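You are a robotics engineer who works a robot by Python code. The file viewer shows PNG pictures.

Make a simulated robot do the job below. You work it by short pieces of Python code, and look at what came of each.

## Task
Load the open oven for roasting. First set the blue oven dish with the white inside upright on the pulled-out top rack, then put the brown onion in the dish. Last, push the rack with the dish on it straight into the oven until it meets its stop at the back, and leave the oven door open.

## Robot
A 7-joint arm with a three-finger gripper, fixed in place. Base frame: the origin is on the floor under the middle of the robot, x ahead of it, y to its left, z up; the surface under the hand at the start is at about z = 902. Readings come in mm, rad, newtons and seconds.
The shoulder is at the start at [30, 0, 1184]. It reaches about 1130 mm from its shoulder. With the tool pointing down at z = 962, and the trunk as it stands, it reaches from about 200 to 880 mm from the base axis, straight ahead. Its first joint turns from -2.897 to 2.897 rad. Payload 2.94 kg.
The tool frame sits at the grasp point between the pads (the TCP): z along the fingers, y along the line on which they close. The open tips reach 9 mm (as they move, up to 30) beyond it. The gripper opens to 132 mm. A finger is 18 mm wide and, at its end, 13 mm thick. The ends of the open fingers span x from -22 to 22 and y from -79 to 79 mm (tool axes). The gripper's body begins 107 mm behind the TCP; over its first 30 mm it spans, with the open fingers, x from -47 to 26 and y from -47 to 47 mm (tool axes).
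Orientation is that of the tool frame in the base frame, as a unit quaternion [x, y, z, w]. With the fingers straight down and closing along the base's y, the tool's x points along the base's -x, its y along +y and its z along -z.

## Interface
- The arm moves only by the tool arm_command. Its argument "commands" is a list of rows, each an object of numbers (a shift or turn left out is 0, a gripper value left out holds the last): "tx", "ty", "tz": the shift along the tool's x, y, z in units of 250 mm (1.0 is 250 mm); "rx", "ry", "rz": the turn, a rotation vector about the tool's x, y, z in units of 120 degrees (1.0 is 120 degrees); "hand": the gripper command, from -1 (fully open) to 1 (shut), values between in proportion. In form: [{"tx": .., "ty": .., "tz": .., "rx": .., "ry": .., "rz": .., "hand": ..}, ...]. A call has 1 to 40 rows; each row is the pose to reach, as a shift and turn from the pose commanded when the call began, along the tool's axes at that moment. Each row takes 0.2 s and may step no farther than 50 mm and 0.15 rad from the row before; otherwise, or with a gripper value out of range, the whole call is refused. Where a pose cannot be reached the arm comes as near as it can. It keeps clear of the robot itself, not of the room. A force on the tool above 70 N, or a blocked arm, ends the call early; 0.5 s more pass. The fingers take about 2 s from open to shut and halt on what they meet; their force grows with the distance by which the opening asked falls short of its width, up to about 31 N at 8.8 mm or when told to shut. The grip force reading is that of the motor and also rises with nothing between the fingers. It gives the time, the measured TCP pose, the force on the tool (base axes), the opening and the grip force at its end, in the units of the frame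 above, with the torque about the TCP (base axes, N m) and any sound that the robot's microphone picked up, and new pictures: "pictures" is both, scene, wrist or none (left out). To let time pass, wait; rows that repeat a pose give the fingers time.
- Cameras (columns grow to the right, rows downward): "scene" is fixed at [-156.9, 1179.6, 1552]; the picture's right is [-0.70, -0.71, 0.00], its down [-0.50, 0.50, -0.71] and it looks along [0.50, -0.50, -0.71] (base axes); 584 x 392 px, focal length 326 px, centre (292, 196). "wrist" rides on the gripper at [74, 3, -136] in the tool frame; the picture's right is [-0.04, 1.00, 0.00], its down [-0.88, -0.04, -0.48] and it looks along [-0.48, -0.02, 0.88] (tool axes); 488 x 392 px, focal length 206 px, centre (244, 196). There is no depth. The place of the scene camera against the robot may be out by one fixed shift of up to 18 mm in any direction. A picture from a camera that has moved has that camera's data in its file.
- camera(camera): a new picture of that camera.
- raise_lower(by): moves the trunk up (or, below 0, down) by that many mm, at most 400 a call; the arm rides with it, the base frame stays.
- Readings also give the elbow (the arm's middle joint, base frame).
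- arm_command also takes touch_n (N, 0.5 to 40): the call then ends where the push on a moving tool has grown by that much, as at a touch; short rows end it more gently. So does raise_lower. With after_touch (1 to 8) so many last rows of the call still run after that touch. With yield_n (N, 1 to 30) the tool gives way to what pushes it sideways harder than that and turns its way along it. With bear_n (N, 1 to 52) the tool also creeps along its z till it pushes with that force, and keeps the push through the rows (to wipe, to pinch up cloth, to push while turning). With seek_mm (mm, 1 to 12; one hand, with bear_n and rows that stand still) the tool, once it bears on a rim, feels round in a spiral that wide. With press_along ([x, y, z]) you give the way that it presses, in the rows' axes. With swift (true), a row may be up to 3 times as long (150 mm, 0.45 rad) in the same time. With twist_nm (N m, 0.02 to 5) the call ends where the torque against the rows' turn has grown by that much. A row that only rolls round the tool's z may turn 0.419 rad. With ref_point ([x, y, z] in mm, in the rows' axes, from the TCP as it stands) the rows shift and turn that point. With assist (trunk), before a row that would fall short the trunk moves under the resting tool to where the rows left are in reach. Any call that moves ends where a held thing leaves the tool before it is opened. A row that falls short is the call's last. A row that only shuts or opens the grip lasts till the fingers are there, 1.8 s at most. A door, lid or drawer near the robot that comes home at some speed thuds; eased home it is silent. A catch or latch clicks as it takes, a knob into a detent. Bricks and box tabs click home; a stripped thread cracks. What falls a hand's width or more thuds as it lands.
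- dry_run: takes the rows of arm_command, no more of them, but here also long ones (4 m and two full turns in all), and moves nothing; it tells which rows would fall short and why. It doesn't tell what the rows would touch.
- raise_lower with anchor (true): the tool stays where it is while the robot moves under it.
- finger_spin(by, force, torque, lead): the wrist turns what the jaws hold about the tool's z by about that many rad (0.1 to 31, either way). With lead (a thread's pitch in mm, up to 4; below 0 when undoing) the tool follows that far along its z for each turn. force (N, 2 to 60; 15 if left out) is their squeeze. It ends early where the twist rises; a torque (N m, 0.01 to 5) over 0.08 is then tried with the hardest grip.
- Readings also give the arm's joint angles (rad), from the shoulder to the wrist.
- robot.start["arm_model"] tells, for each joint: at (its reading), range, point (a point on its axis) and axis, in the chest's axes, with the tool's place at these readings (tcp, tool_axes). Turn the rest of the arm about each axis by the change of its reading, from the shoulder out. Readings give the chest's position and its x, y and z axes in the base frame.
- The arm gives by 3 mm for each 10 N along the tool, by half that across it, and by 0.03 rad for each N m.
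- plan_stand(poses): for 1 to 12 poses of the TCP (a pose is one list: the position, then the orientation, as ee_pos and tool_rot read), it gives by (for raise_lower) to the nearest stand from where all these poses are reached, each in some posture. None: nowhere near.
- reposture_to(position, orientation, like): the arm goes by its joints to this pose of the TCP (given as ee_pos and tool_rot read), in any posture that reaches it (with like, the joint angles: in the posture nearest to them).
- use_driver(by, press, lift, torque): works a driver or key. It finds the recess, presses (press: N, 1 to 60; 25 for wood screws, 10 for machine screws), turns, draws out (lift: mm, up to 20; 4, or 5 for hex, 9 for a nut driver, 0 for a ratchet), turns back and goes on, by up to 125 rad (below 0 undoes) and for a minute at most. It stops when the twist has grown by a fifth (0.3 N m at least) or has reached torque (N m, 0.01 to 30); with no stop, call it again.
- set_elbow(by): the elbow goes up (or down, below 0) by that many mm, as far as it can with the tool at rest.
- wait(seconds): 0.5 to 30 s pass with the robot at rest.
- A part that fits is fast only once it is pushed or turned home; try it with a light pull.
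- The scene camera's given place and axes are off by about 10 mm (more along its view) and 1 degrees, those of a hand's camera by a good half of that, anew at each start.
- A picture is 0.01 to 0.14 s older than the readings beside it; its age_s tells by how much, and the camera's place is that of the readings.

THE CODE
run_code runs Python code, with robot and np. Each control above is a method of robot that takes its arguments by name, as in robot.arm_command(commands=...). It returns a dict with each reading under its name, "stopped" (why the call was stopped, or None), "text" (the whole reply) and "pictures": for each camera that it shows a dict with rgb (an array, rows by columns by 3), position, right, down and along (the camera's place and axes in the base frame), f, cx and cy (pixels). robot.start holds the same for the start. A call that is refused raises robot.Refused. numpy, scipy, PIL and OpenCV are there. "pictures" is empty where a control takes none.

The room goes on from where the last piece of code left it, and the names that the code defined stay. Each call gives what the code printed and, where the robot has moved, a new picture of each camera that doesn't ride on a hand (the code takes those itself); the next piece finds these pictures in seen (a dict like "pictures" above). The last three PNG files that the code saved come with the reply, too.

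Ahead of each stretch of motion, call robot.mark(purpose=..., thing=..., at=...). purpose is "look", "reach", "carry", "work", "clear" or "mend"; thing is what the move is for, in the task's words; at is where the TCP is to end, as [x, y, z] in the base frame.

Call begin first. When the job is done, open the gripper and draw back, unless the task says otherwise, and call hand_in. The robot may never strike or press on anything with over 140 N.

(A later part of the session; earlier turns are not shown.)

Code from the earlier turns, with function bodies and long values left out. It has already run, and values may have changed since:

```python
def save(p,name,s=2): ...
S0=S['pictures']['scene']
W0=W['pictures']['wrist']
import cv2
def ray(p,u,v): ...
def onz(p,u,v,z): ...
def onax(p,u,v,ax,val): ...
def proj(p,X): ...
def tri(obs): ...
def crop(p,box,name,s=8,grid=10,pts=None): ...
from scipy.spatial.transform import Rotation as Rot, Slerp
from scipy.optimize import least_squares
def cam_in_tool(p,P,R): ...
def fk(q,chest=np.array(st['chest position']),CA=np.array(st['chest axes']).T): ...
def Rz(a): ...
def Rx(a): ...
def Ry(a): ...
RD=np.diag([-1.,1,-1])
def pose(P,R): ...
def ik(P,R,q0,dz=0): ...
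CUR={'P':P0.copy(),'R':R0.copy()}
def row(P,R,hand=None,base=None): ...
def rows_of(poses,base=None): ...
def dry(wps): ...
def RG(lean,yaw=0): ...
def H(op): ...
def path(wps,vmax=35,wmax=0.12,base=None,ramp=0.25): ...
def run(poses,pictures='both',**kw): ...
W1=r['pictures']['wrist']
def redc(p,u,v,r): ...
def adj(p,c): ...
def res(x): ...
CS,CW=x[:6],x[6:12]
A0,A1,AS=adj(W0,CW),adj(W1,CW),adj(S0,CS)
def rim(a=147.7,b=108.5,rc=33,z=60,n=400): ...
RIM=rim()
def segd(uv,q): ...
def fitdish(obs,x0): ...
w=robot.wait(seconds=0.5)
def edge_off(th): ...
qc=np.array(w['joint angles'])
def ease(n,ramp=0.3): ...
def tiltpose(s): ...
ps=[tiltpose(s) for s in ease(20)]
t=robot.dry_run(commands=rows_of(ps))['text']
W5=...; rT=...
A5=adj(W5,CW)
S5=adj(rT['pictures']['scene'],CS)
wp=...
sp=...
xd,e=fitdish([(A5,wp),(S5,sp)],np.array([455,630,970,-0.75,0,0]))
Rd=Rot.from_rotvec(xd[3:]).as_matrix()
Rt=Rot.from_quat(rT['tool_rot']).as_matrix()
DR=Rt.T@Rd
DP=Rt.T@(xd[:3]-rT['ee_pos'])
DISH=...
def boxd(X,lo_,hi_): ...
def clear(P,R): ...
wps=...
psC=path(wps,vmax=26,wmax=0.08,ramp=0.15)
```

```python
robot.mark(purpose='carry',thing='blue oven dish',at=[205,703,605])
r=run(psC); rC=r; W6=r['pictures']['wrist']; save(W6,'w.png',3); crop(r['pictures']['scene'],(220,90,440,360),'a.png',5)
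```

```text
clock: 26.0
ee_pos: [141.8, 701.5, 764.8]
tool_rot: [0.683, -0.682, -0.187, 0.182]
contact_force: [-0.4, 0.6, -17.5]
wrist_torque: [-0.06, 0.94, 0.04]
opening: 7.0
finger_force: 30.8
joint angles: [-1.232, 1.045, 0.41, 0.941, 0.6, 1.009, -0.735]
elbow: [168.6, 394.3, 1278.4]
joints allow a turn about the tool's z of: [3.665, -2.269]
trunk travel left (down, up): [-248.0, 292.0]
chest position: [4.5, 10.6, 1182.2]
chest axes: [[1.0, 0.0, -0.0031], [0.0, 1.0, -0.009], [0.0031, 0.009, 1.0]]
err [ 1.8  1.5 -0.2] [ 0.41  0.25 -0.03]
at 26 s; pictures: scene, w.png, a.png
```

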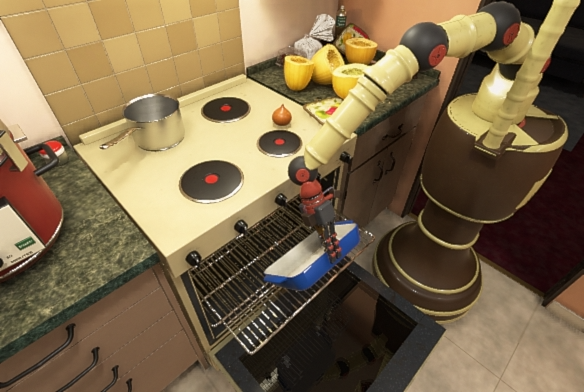

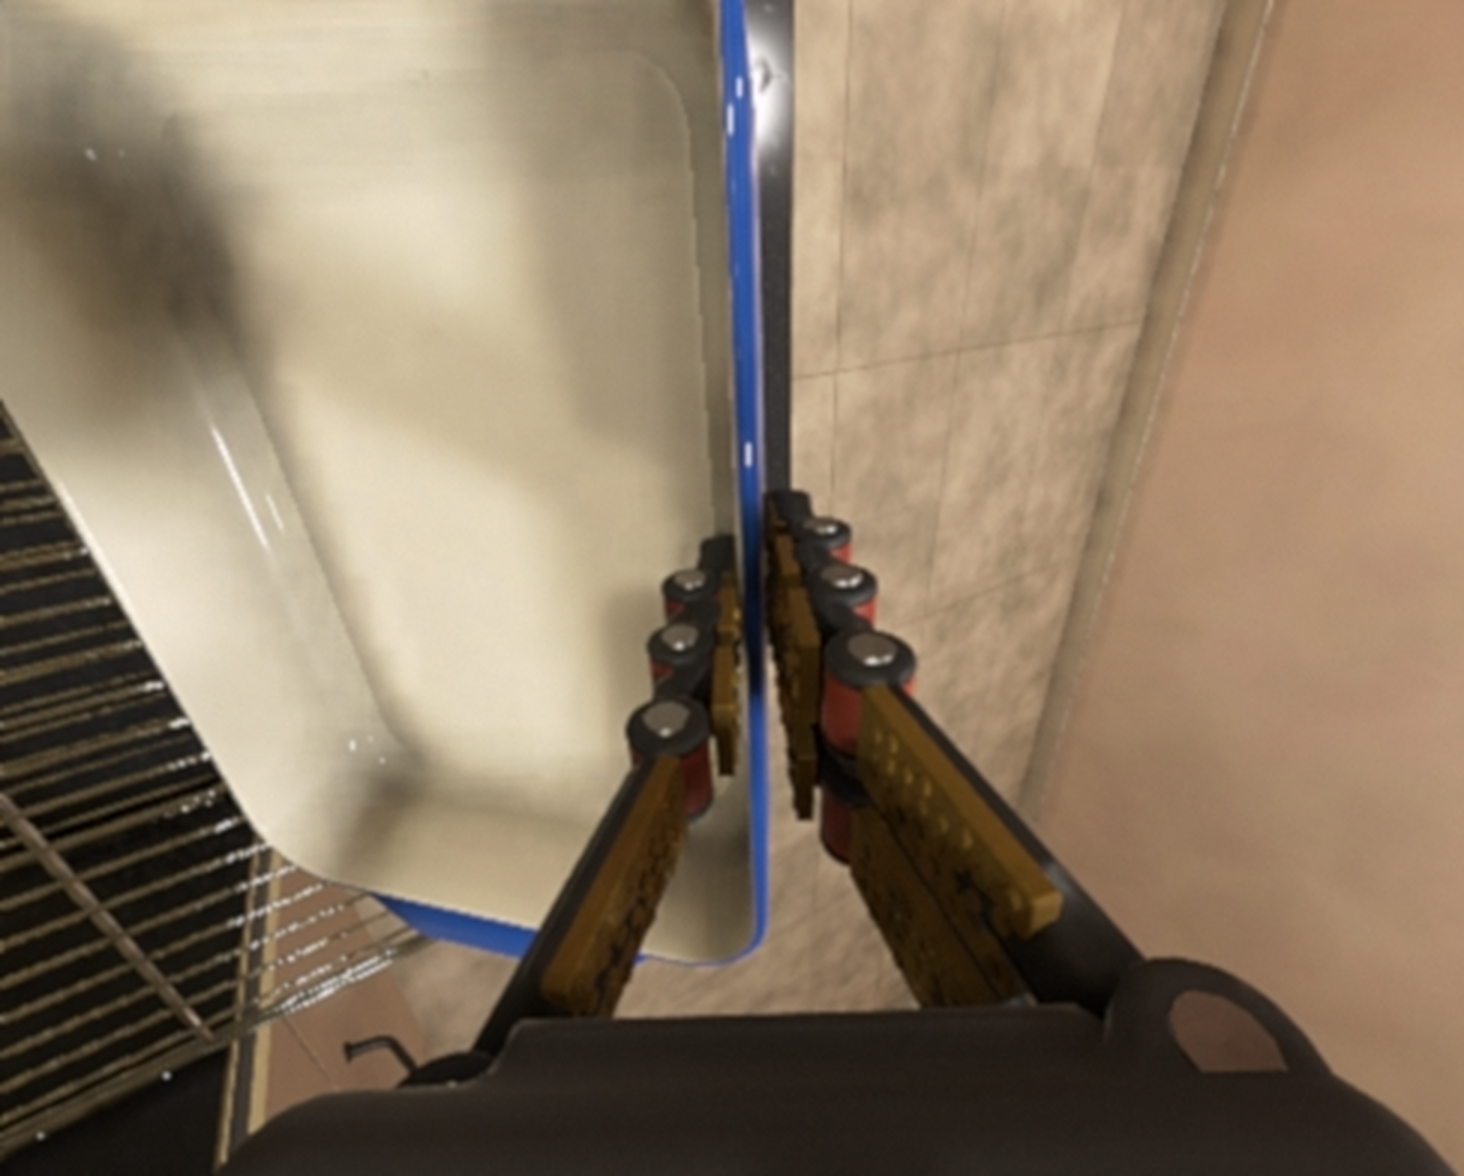

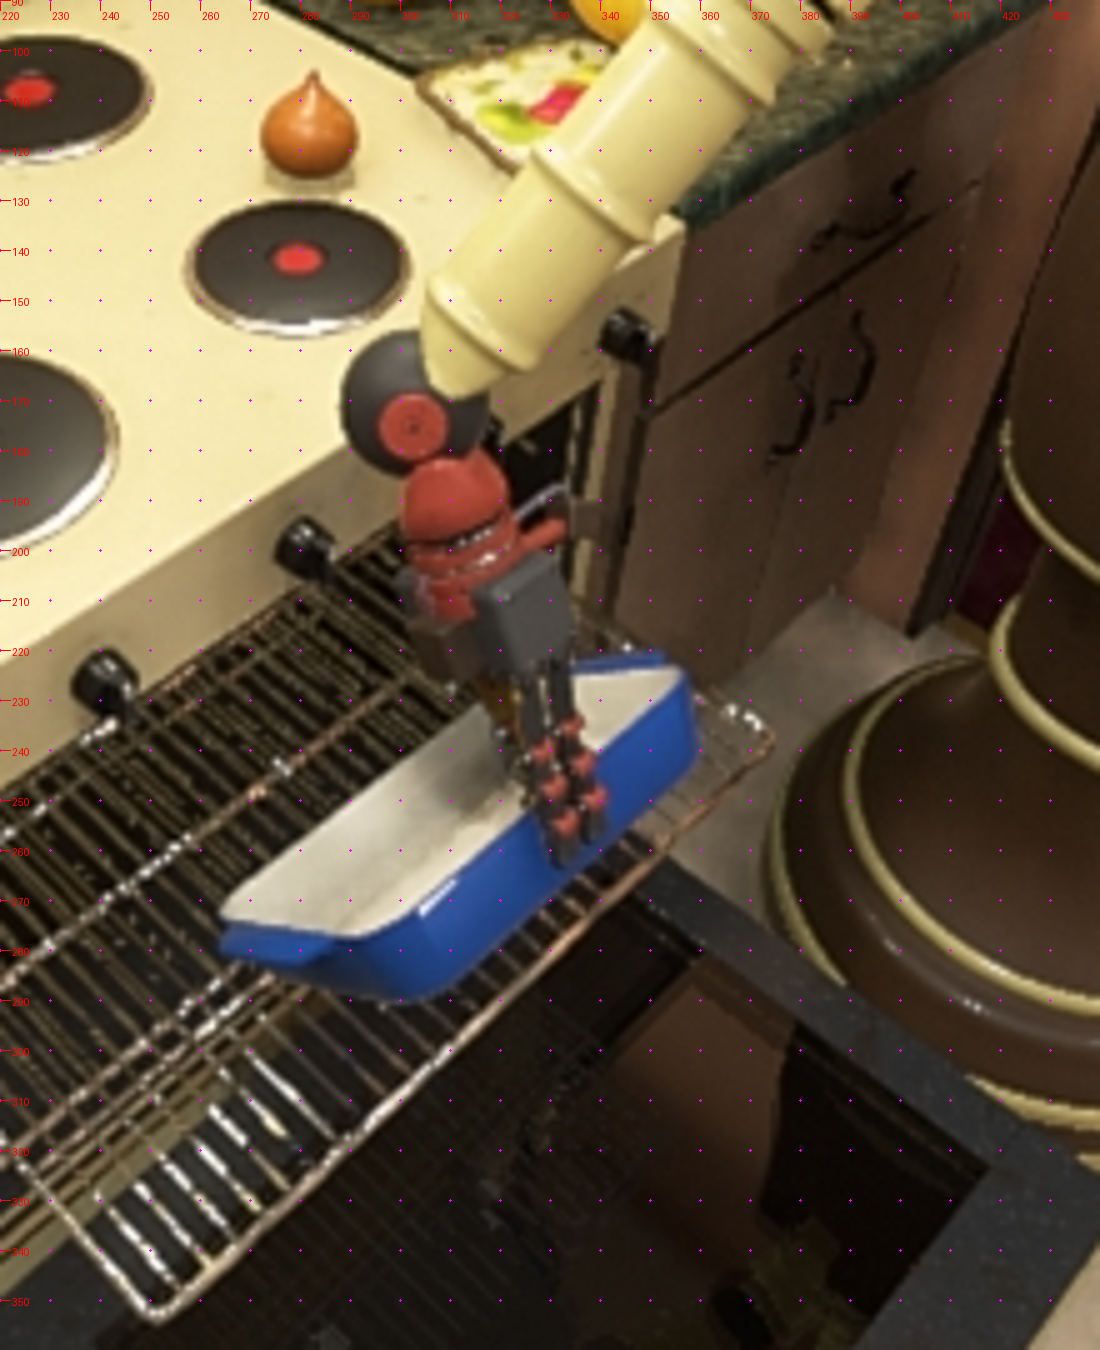

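```python
A6=adj(W6,CW)
print(tri([(A6,213/3,1039/3),(AS,204.5,298.7)]))
for z in (550,557,565):
    print(z,'bar1',onz(A0,219,79.5,z).round(),onz(A0,396,71,z).round(),onz(AS,226,324.5,z).round(),'bar2',onz(A6,1,268,z).round(),onz(A6,71,346,z).round(),onz(AS,204.5,298.7,z).round(),onz(AS,324,208,z).round(),'front',onz(A0,310,31,z).round(),onz(AS,310,299,z).round())
crop(W6,(0,220,160,392),'a.png',8)
def lay(th,lean,xt,zr=560):
    h,v=edge_off(th); return (np.array([xt,701,zr-v]),RG(lean,-90),1.0)
wps=[lay(39,-21,184),lay(25,-8,193),lay(8,7,202)]
for w_ in wps: print(w_[0])
ps=path(wps,vmax=11,wmax=0.045,ramp=0.2); print(len(ps),robot.dry_run(commands=rows_of(ps+[lay(0,10,203)]))['text'])
```

```text
(array([ 396.1, 1019.4,  553.6]), [0.8, 0.8])
550 bar1 [272. 393. 550.] [ 273. 1021.  550.] [ 276. 1020.  550.] bar2 [402. 822. 550.] [ 399. 1023.  550.] [ 397. 1019.  550.] [398. 416. 550.] front [147. 704. 550.] [151. 765. 550.]
557 bar1 [273. 394. 557.] [ 273. 1016.  557.] [ 273. 1021.  557.] bar2 [398. 818. 557.] [ 395. 1015.  557.] [ 393. 1020.  557.] [394. 421. 557.] front [149. 702. 557.] [149. 768. 557.]
565 bar1 [273. 395. 565.] [ 273. 1011.  565.] [ 269. 1022.  565.] bar2 [393. 813. 565.] [ 390. 1005.  565.] [ 389. 1021.  565.] [390. 427. 565.] front [150. 700. 565.] [147. 771. 565.]
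[184.        701.        722.1046522]
[193.         701.         686.47348149]
[202.         701.         634.53925475]
21 every row is in reach
at 26 s; pictures: scene, a.png
```

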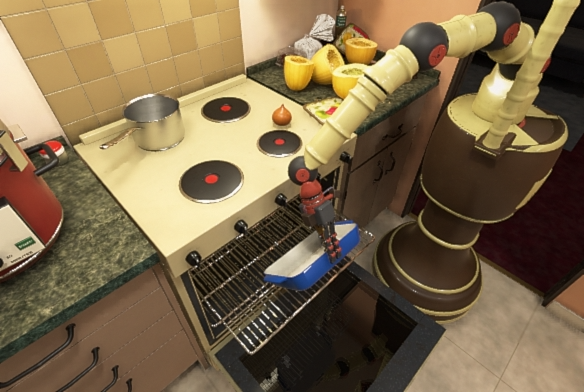

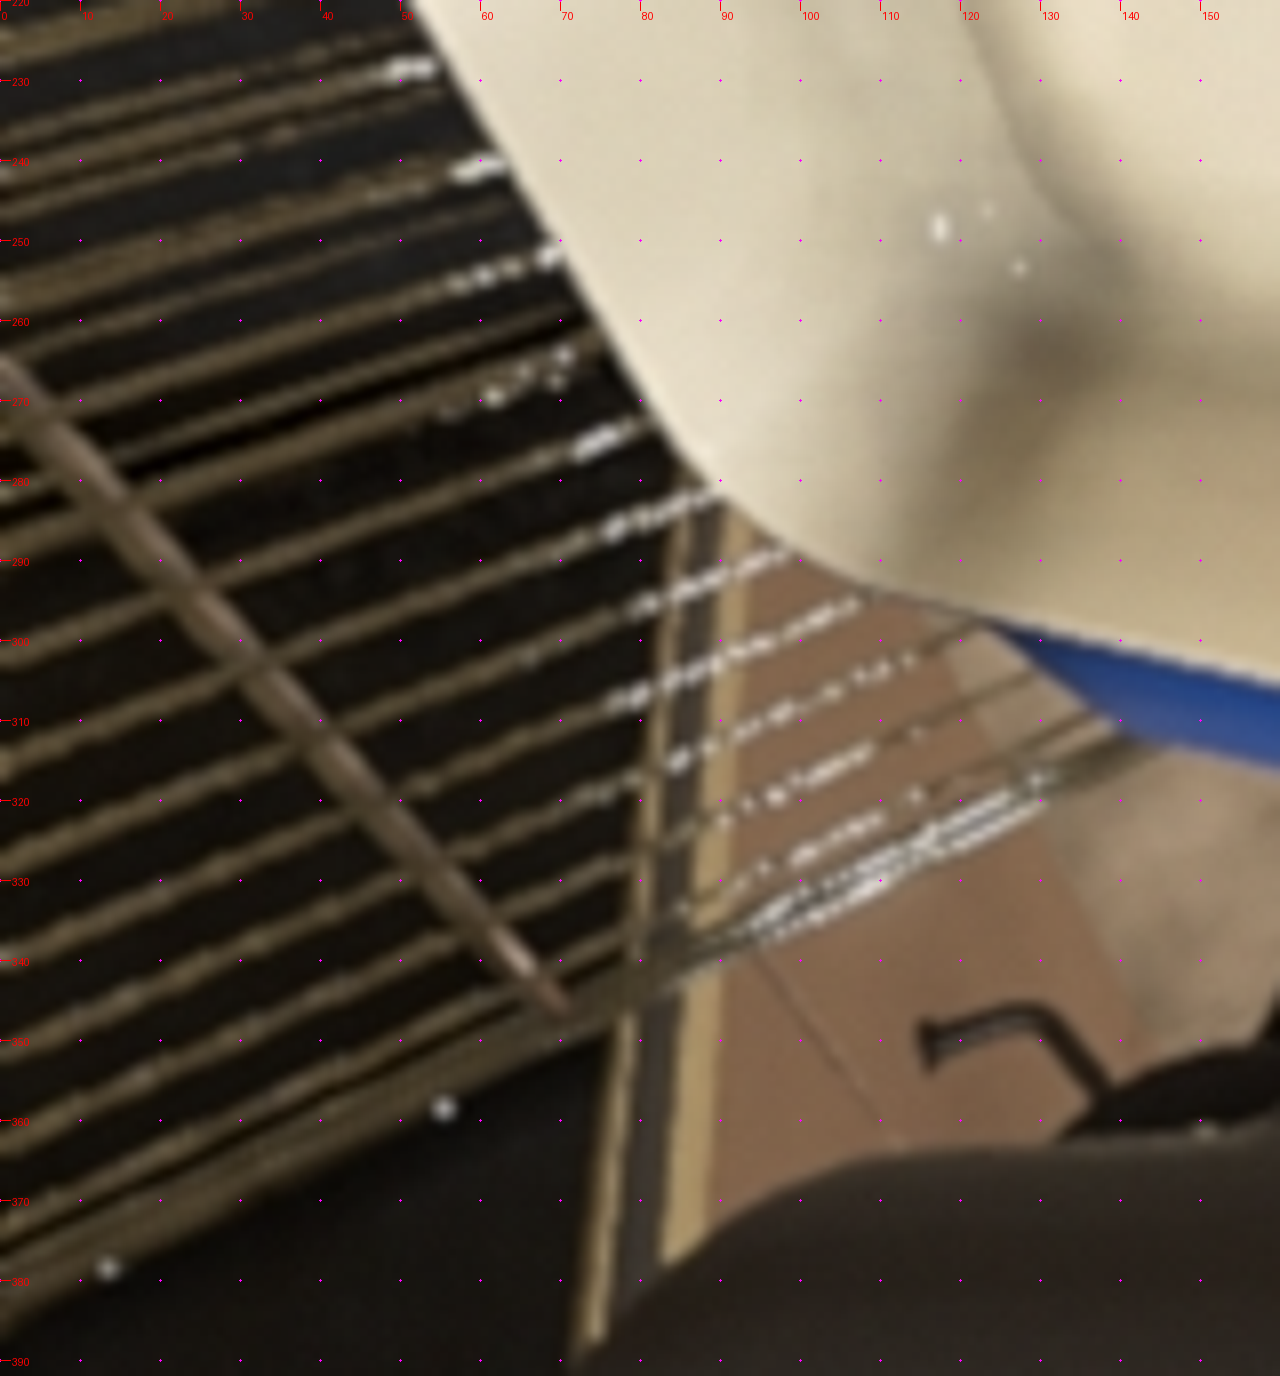

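```python
wps=[lay(40,-23,178,557),lay(25,-9,195,557),lay(5,8.5,209,557)]
ps=path(wps,vmax=11,wmax=0.045,ramp=0.2); print(len(ps))
robot.mark(purpose='carry',thing='blue oven dish',at=[210,702,604])
r=run(ps); rD=r; W7=r['pictures']['wrist']; save(W7,'w.png',3); crop(r['pictures']['scene'],(220,130,440,360),'a.png',6)
```

```text
22
clock: 30.9
ee_pos: [207.3, 703.6, 623.9]
tool_rot: [-0.705, 0.706, -0.052, 0.053]
contact_force: [0.1, -1.4, -12.9]
wrist_torque: [0.38, 0.94, -0.06]
opening: 6.5
finger_force: 30.1
joint angles: [-1.375, 1.21, 0.438, 0.859, -0.257, 0.611, 0.016]
elbow: [112.7, 421.1, 1204.5]
joints allow a turn about the tool's z of: [2.967, -2.967]
trunk travel left (down, up): [-248.0, 292.0]
chest position: [3.0, 11.2, 1180.8]
chest axes: [[1.0, 0.0, -0.0024], [0.0, 1.0, -0.0088], [0.0024, 0.0088, 1.0]]
err [-1.7  2.6  2.2] [ 0.09 -0.01 -0.07]
at 31 s; pictures: scene, w.png, a.png
```

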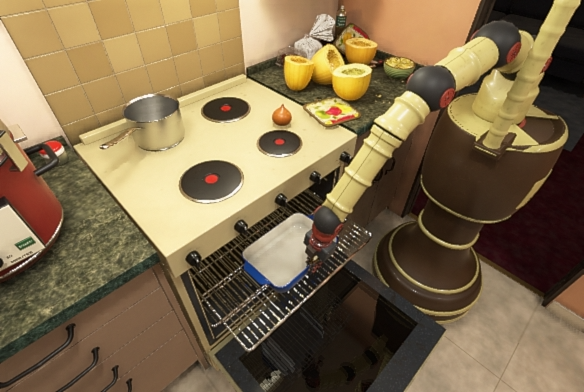

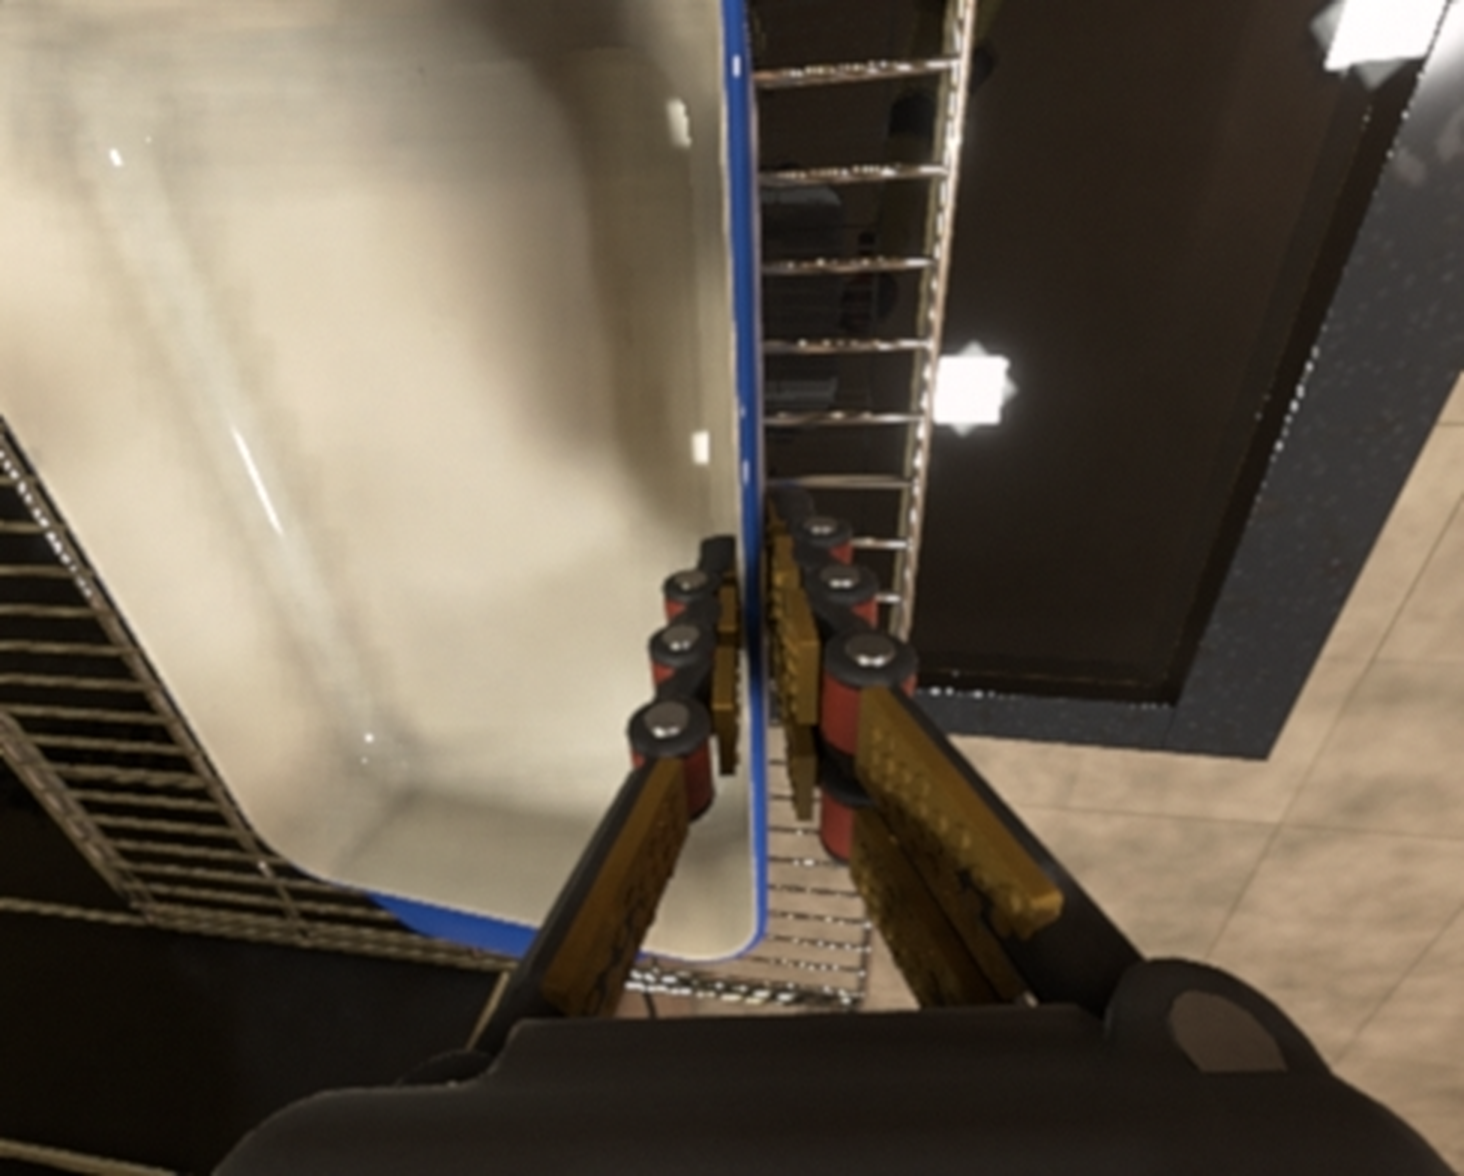

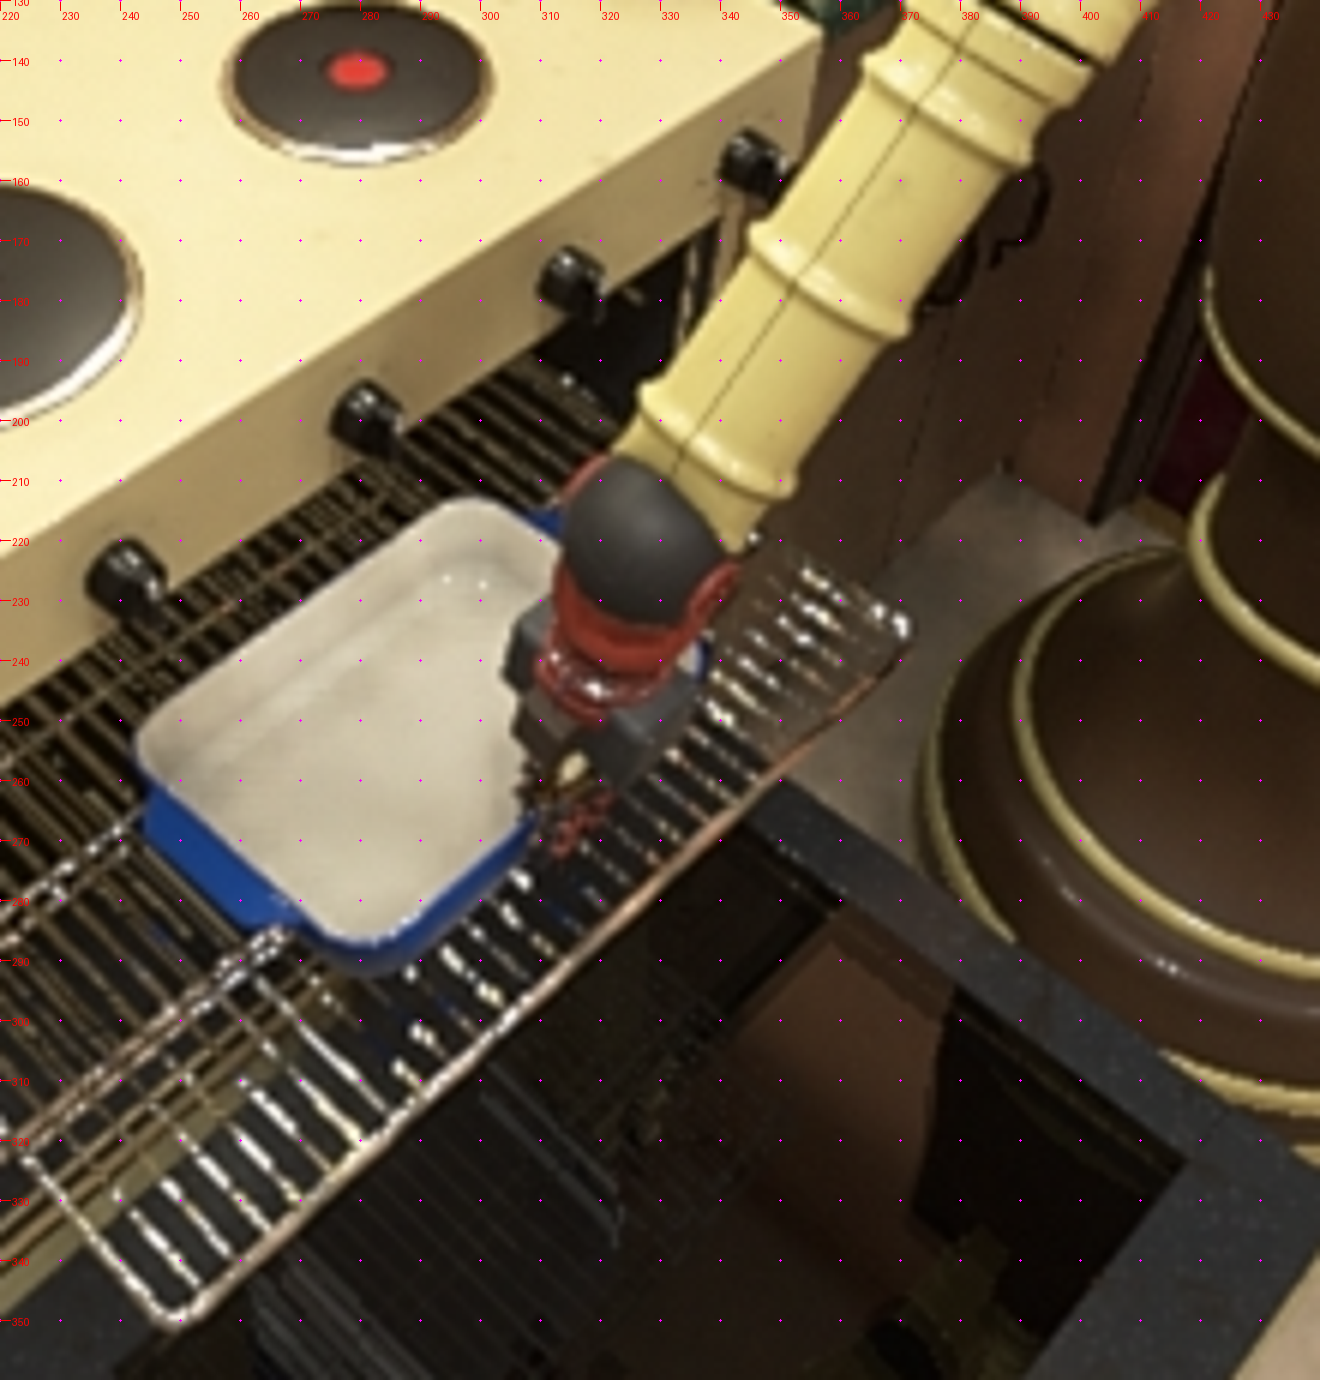

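```python
A7=adj(W7,CW); print([onz(A7,u/3,v/3,555).round() for u,v in [(962,10),(925,400),(900,630),(862,995),(290,925),(140,910)]])
ps=path([((207,701,600),RG(10,-90),1.0)],vmax=3,ramp=0.15); print(len(ps))
r=run(ps,touch_n=12); rE=r; W8=r['pictures']['wrist']; save(W8,'w.png',3); crop(r['pictures']['scene'],(220,130,440,360),'a.png',6)
```

```text
[array([163., 574., 555.]), array([162., 667., 555.]), array([163., 753., 555.]), array([ 163., 1003.,  555.]), array([ 537., 1004.,  555.]), array([ 657., 1009.,  555.])]
9
clock: 32.9
ee_pos: [208.3, 703.5, 605.0]
tool_rot: [-0.703, 0.705, -0.064, 0.068]
contact_force: [0.8, -2.8, -4.7]
wrist_torque: [0.1, 0.48, -0.1]
opening: 4.9
finger_force: 29.8
joint angles: [-1.391, 1.253, 0.438, 0.822, -0.326, 0.604, 0.091]
elbow: [106.1, 423.6, 1184.5]
joints allow a turn about the tool's z of: [2.967, -2.967]
trunk travel left (down, up): [-248.0, 292.0]
chest position: [2.9, 9.0, 1183.0]
chest axes: [[1.0, -0.0001, -0.0019], [0.0001, 1.0, -0.0079], [0.0019, 0.0079, 1.0]]
err [1.3 2.5 5. ] [ 0.34 -0.71 -0.13]
at 33 s; pictures: scene, w.png, a.png
```

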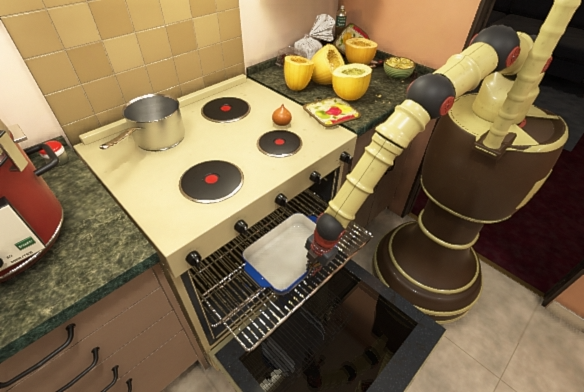

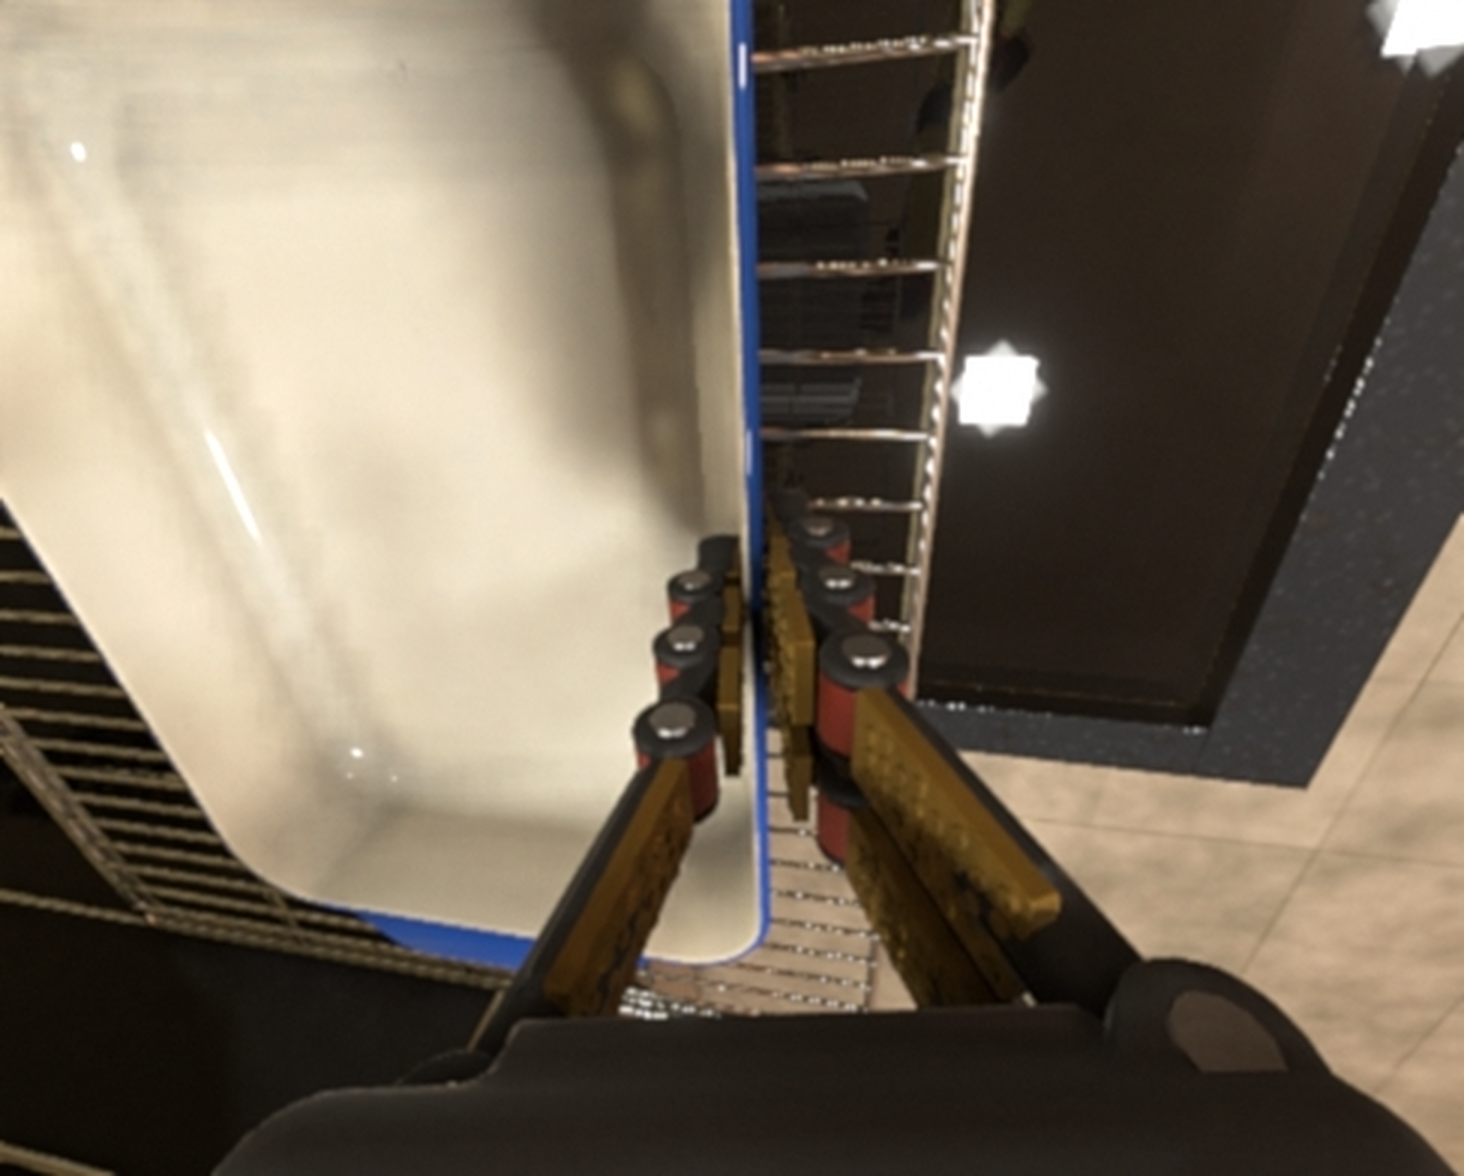

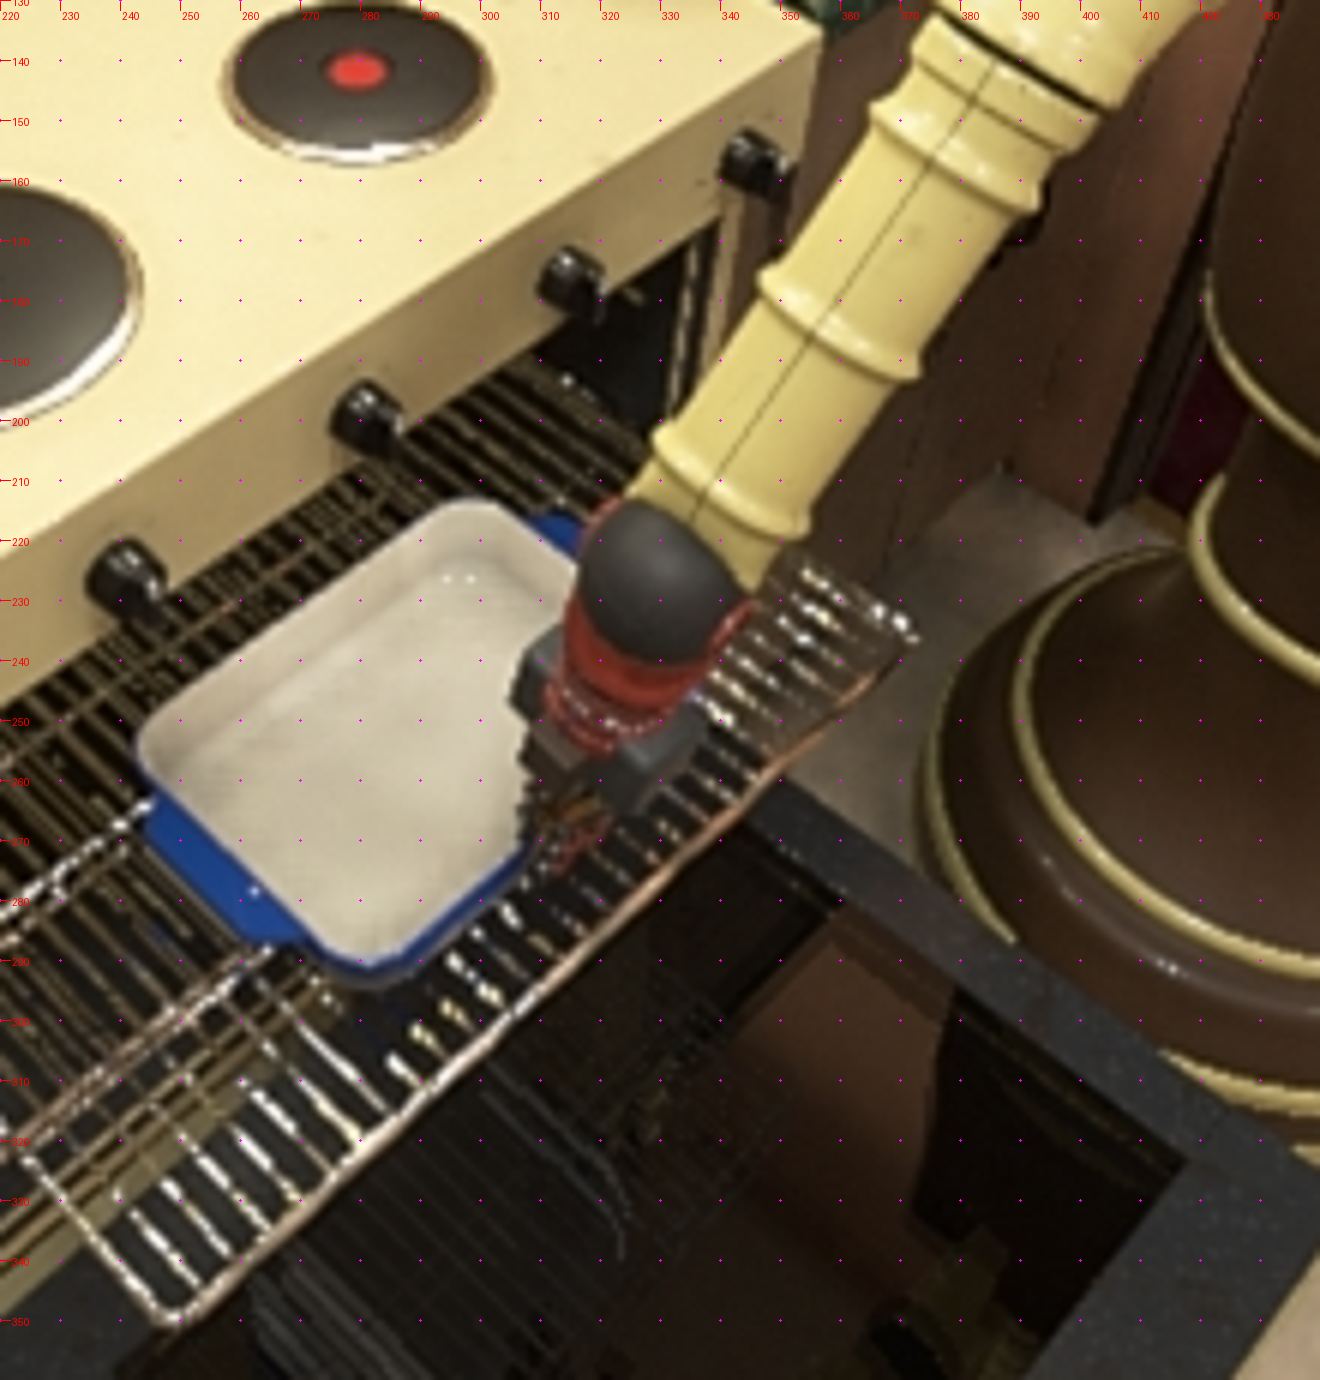

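```python
def onion_contour(p,box):
    im=p['rgb'][box[1]:box[3],box[0]:box[2]]; s=4
    im=cv2.resize(im,None,fx=s,fy=s,interpolation=cv2.INTER_CUBIC).astype(float)
    m=((im[...,1]/(im[...,0]+1)<0.74)&(im[...,0]>60)).astype(np.uint8)
    c=max(cv2.findContours(m,cv2.RETR_EXTERNAL,cv2.CHAIN_APPROX_NONE)[0],key=cv2.contourArea)[:,0]
    c=(c+0.5)/s+box[:2]; return c[::max(1,len(c)//40)]
def fitsph(obs,x0):
    rs=[ray(p,u,v) for p,c in obs for u,v in c]
    s=least_squares(lambda x:[np.linalg.norm(np.cross(x[:3]-o,d))-x[3] for o,d in rs],x0,loss='soft_l1'); return s.x.round(1),np.median(abs(s.fun)).round(2)
OB=[(A0,onion_contour(W0,(228,192,268,232))),(A1,onion_contour(W1,(390,30,488,128))),(AS,onion_contour(S0,(266,100,297,128)))]
O,e=fitsph(OB,[592,479,933,33]); print(O,e)
RO=Ry(-15)@RD; print(RO[:,2])
GO=O[:3]-10*RO[:,2]
b=dict(CUR); b['h']=H(36)
wps=[((208,700,680),RG(6,-90),H(40)),((225,650,880),Ry(-9)@RG(0,-120),H(65)),((330,565,1035),Ry(-12)@RG(0,-150),H(90)),(GO-95*RO[:,2],RO,H(100))]
ps=path(wps,vmax=40,wmax=0.12,base=b,ramp=0.15); t=robot.dry_run(commands=rows_of(ps))['text']; print(len(ps),t); print([p[0].round().tolist() for p in ps[::2]])
if t.startswith('every'):
    robot.mark(purpose='clear',thing='blue oven dish',at=[208,700,680])
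    run([(CUR['P'],CUR['R'],H(36))],pictures='none')
    robot.mark(purpose='reach',thing='brown onion',at=[float(v) for v in GO.round()])
    r=run(ps); rF=r; W9=r['pictures']['wrist']; save(W9,'w.png',3); crop(r['pictures']['scene'],(170,150,390,370),'a.png',6)
```

```text
[593.1 478.7 931.9  34.8] 0.86
[ 0.25881905  0.         -0.96592583]
22 every row is in reach
[[207.0, 701.0, 606.0], [208.0, 700.0, 654.0], [210.0, 694.0, 734.0], [216.0, 674.0, 813.0], [226.0, 648.0, 885.0], [255.0, 617.0, 962.0], [303.0, 582.0, 1024.0], [357.0, 551.0, 1035.0], [424.0, 522.0, 1035.0], [505.0, 496.0, 1034.0], [559.0, 481.0, 1033.0]]
clock: 34.6
ee_pos: [208.2, 703.7, 604.8]
tool_rot: [-0.703, 0.705, -0.065, 0.068]
contact_force: [-0.2, 0.1, 0.9]
mean force: [-0.2, -0.06, -2.1]
wrist_torque: [0.0, -0.01, -0.01]
opening: 35.9
finger_force: 0.0
joint angles: [-1.391, 1.26, 0.435, 0.817, -0.326, 0.609, 0.091]
elbow: [108.9, 423.0, 1184.7]
joints allow a turn about the tool's z of: [2.967, -2.967]
trunk travel left (down, up): [-248.0, 292.0]
chest position: [2.5, 7.8, 1182.9]
chest axes: [[1.0, 0.0, -0.0017], [0.0, 1.0, -0.0072], [0.0017, 0.0072, 1.0]]
err [1.2 2.7 4.8] [ 0.26 -0.79 -0.14]
clock: 39.9
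ee_pos: [566.3, 476.0, 1036.2]
tool_rot: [-0.002, 0.991, 0.002, 0.132]
contact_force: [-0.1, -0.2, 0.5]
wrist_torque: [0.0, -0.01, -0.01]
opening: 100.1
finger_force: 0.0
joint angles: [-0.794, 0.428, 0.461, 1.274, -0.257, 0.798, 0.955]
elbow: [234.7, 208.6, 1496.2]
joints allow a turn about the tool's z of: [1.92, -3.84]
trunk travel left (down, up): [-248.0, 292.0]
chest position: [4.0, 5.8, 1183.8]
chest axes: [[1.0, -0.0001, -0.0043], [0.0001, 1.0, -0.0046], [0.0043, 0.0046, 1.0]]
err [ 0.4 -2.7  2.9] [ 0.2  -0.17  0.26]
at 40 s; pictures: scene, w.png, a.png
```

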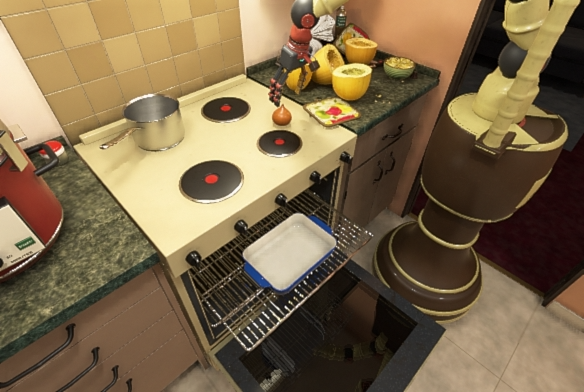

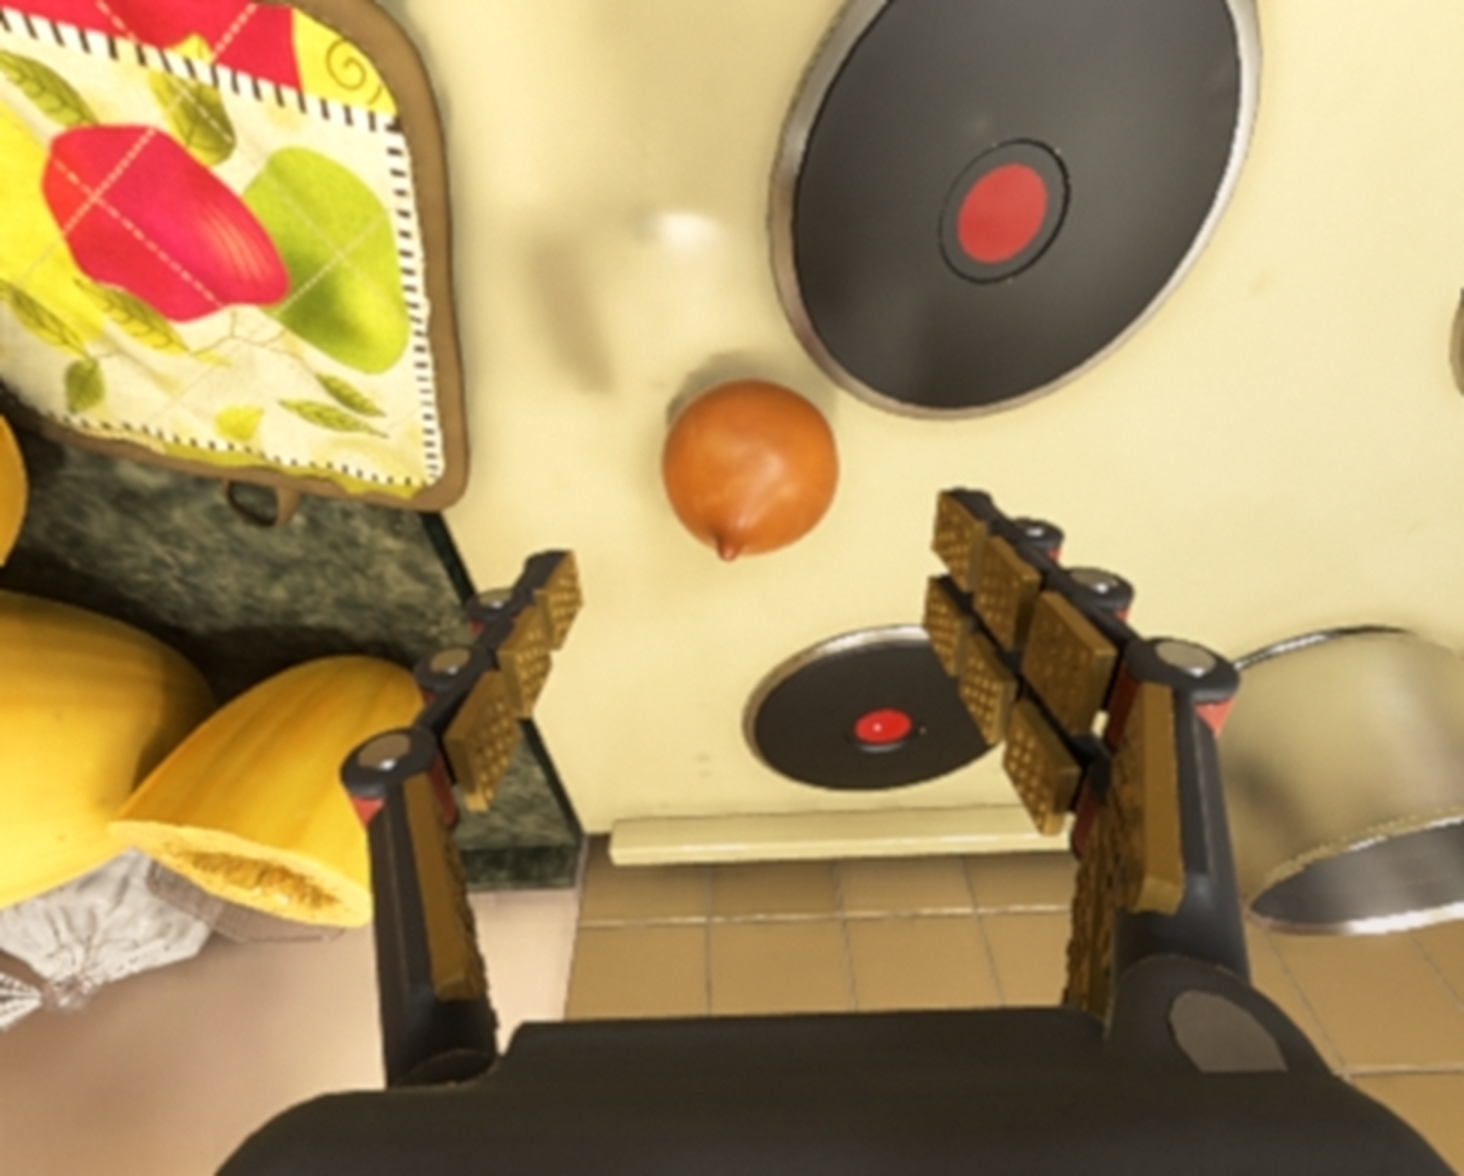

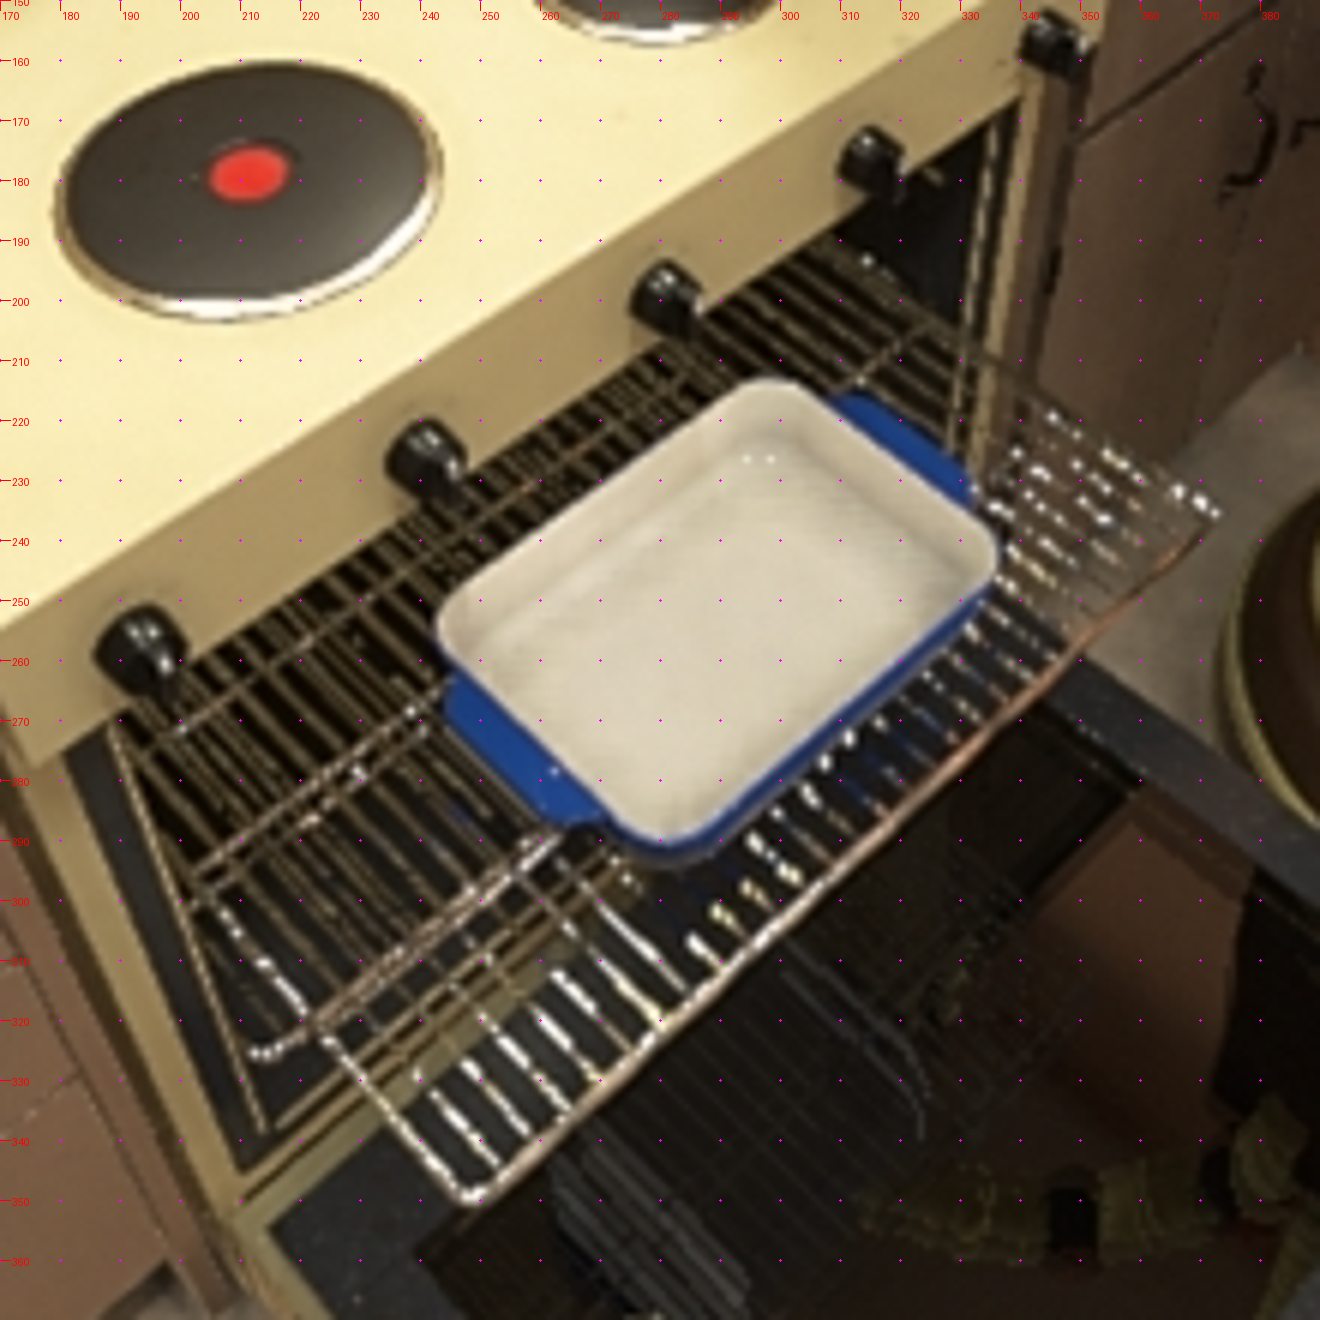

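```python
A9=adj(W9,CW); c9=onion_contour(W9,(212,120,288,192))
O2,e=fitsph([(A9,c9),OB[1],OB[2]],O); print(O2,e,fitsph([(A9,c9),OB[0],OB[2]],O))
GO=O2[:3]-9*RO[:,2]; GOc=GO-np.array([0.3,-2.0,2.5]); print(GO)
robot.mark(purpose='reach',thing='brown onion',at=[float(v) for v in GO.round()])
ps=path([(GOc,RO,H(94))],vmax=24)+[(GOc,RO,H(62)),(GOc,RO,H(62))]
r=run(ps); rO=r; W10=r['pictures']['wrist']; save(W10,'w.png',2); crop(r['pictures']['scene'],(230,50,340,150),'a.png',8)
```

```text
[593.1 479.3 932.7  35.2] 0.79 (array([591.4, 479. , 934.2,  34.6]), np.float64(0.54))
[590.77062859 479.3        941.39333244]
clock: 43.0
ee_pos: [588.4, 482.2, 940.3]
tool_rot: [0.0, 0.992, 0.003, 0.13]
contact_force: [-0.6, -0.4, 0.7]
mean force: [-0.61, -0.34, 0.9]
wrist_torque: [0.01, 0.08, 0.03]
opening: 70.4
finger_force: 24.4
joint angles: [-0.775, 0.572, 0.501, 1.204, -0.286, 0.681, 0.983]
elbow: [269.0, 237.2, 1442.5]
joints allow a turn about the tool's z of: [1.92, -4.014]
trunk travel left (down, up): [-248.0, 292.0]
chest position: [4.2, 5.8, 1183.8]
chest axes: [[1.0, 0.0, -0.0044], [0.0, 1.0, -0.0047], [0.0044, 0.0047, 1.0]]
err [-2.1  0.9  1.4] [0.34 0.07 0.04]
at 43 s; pictures: scene, w.png, a.png
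```

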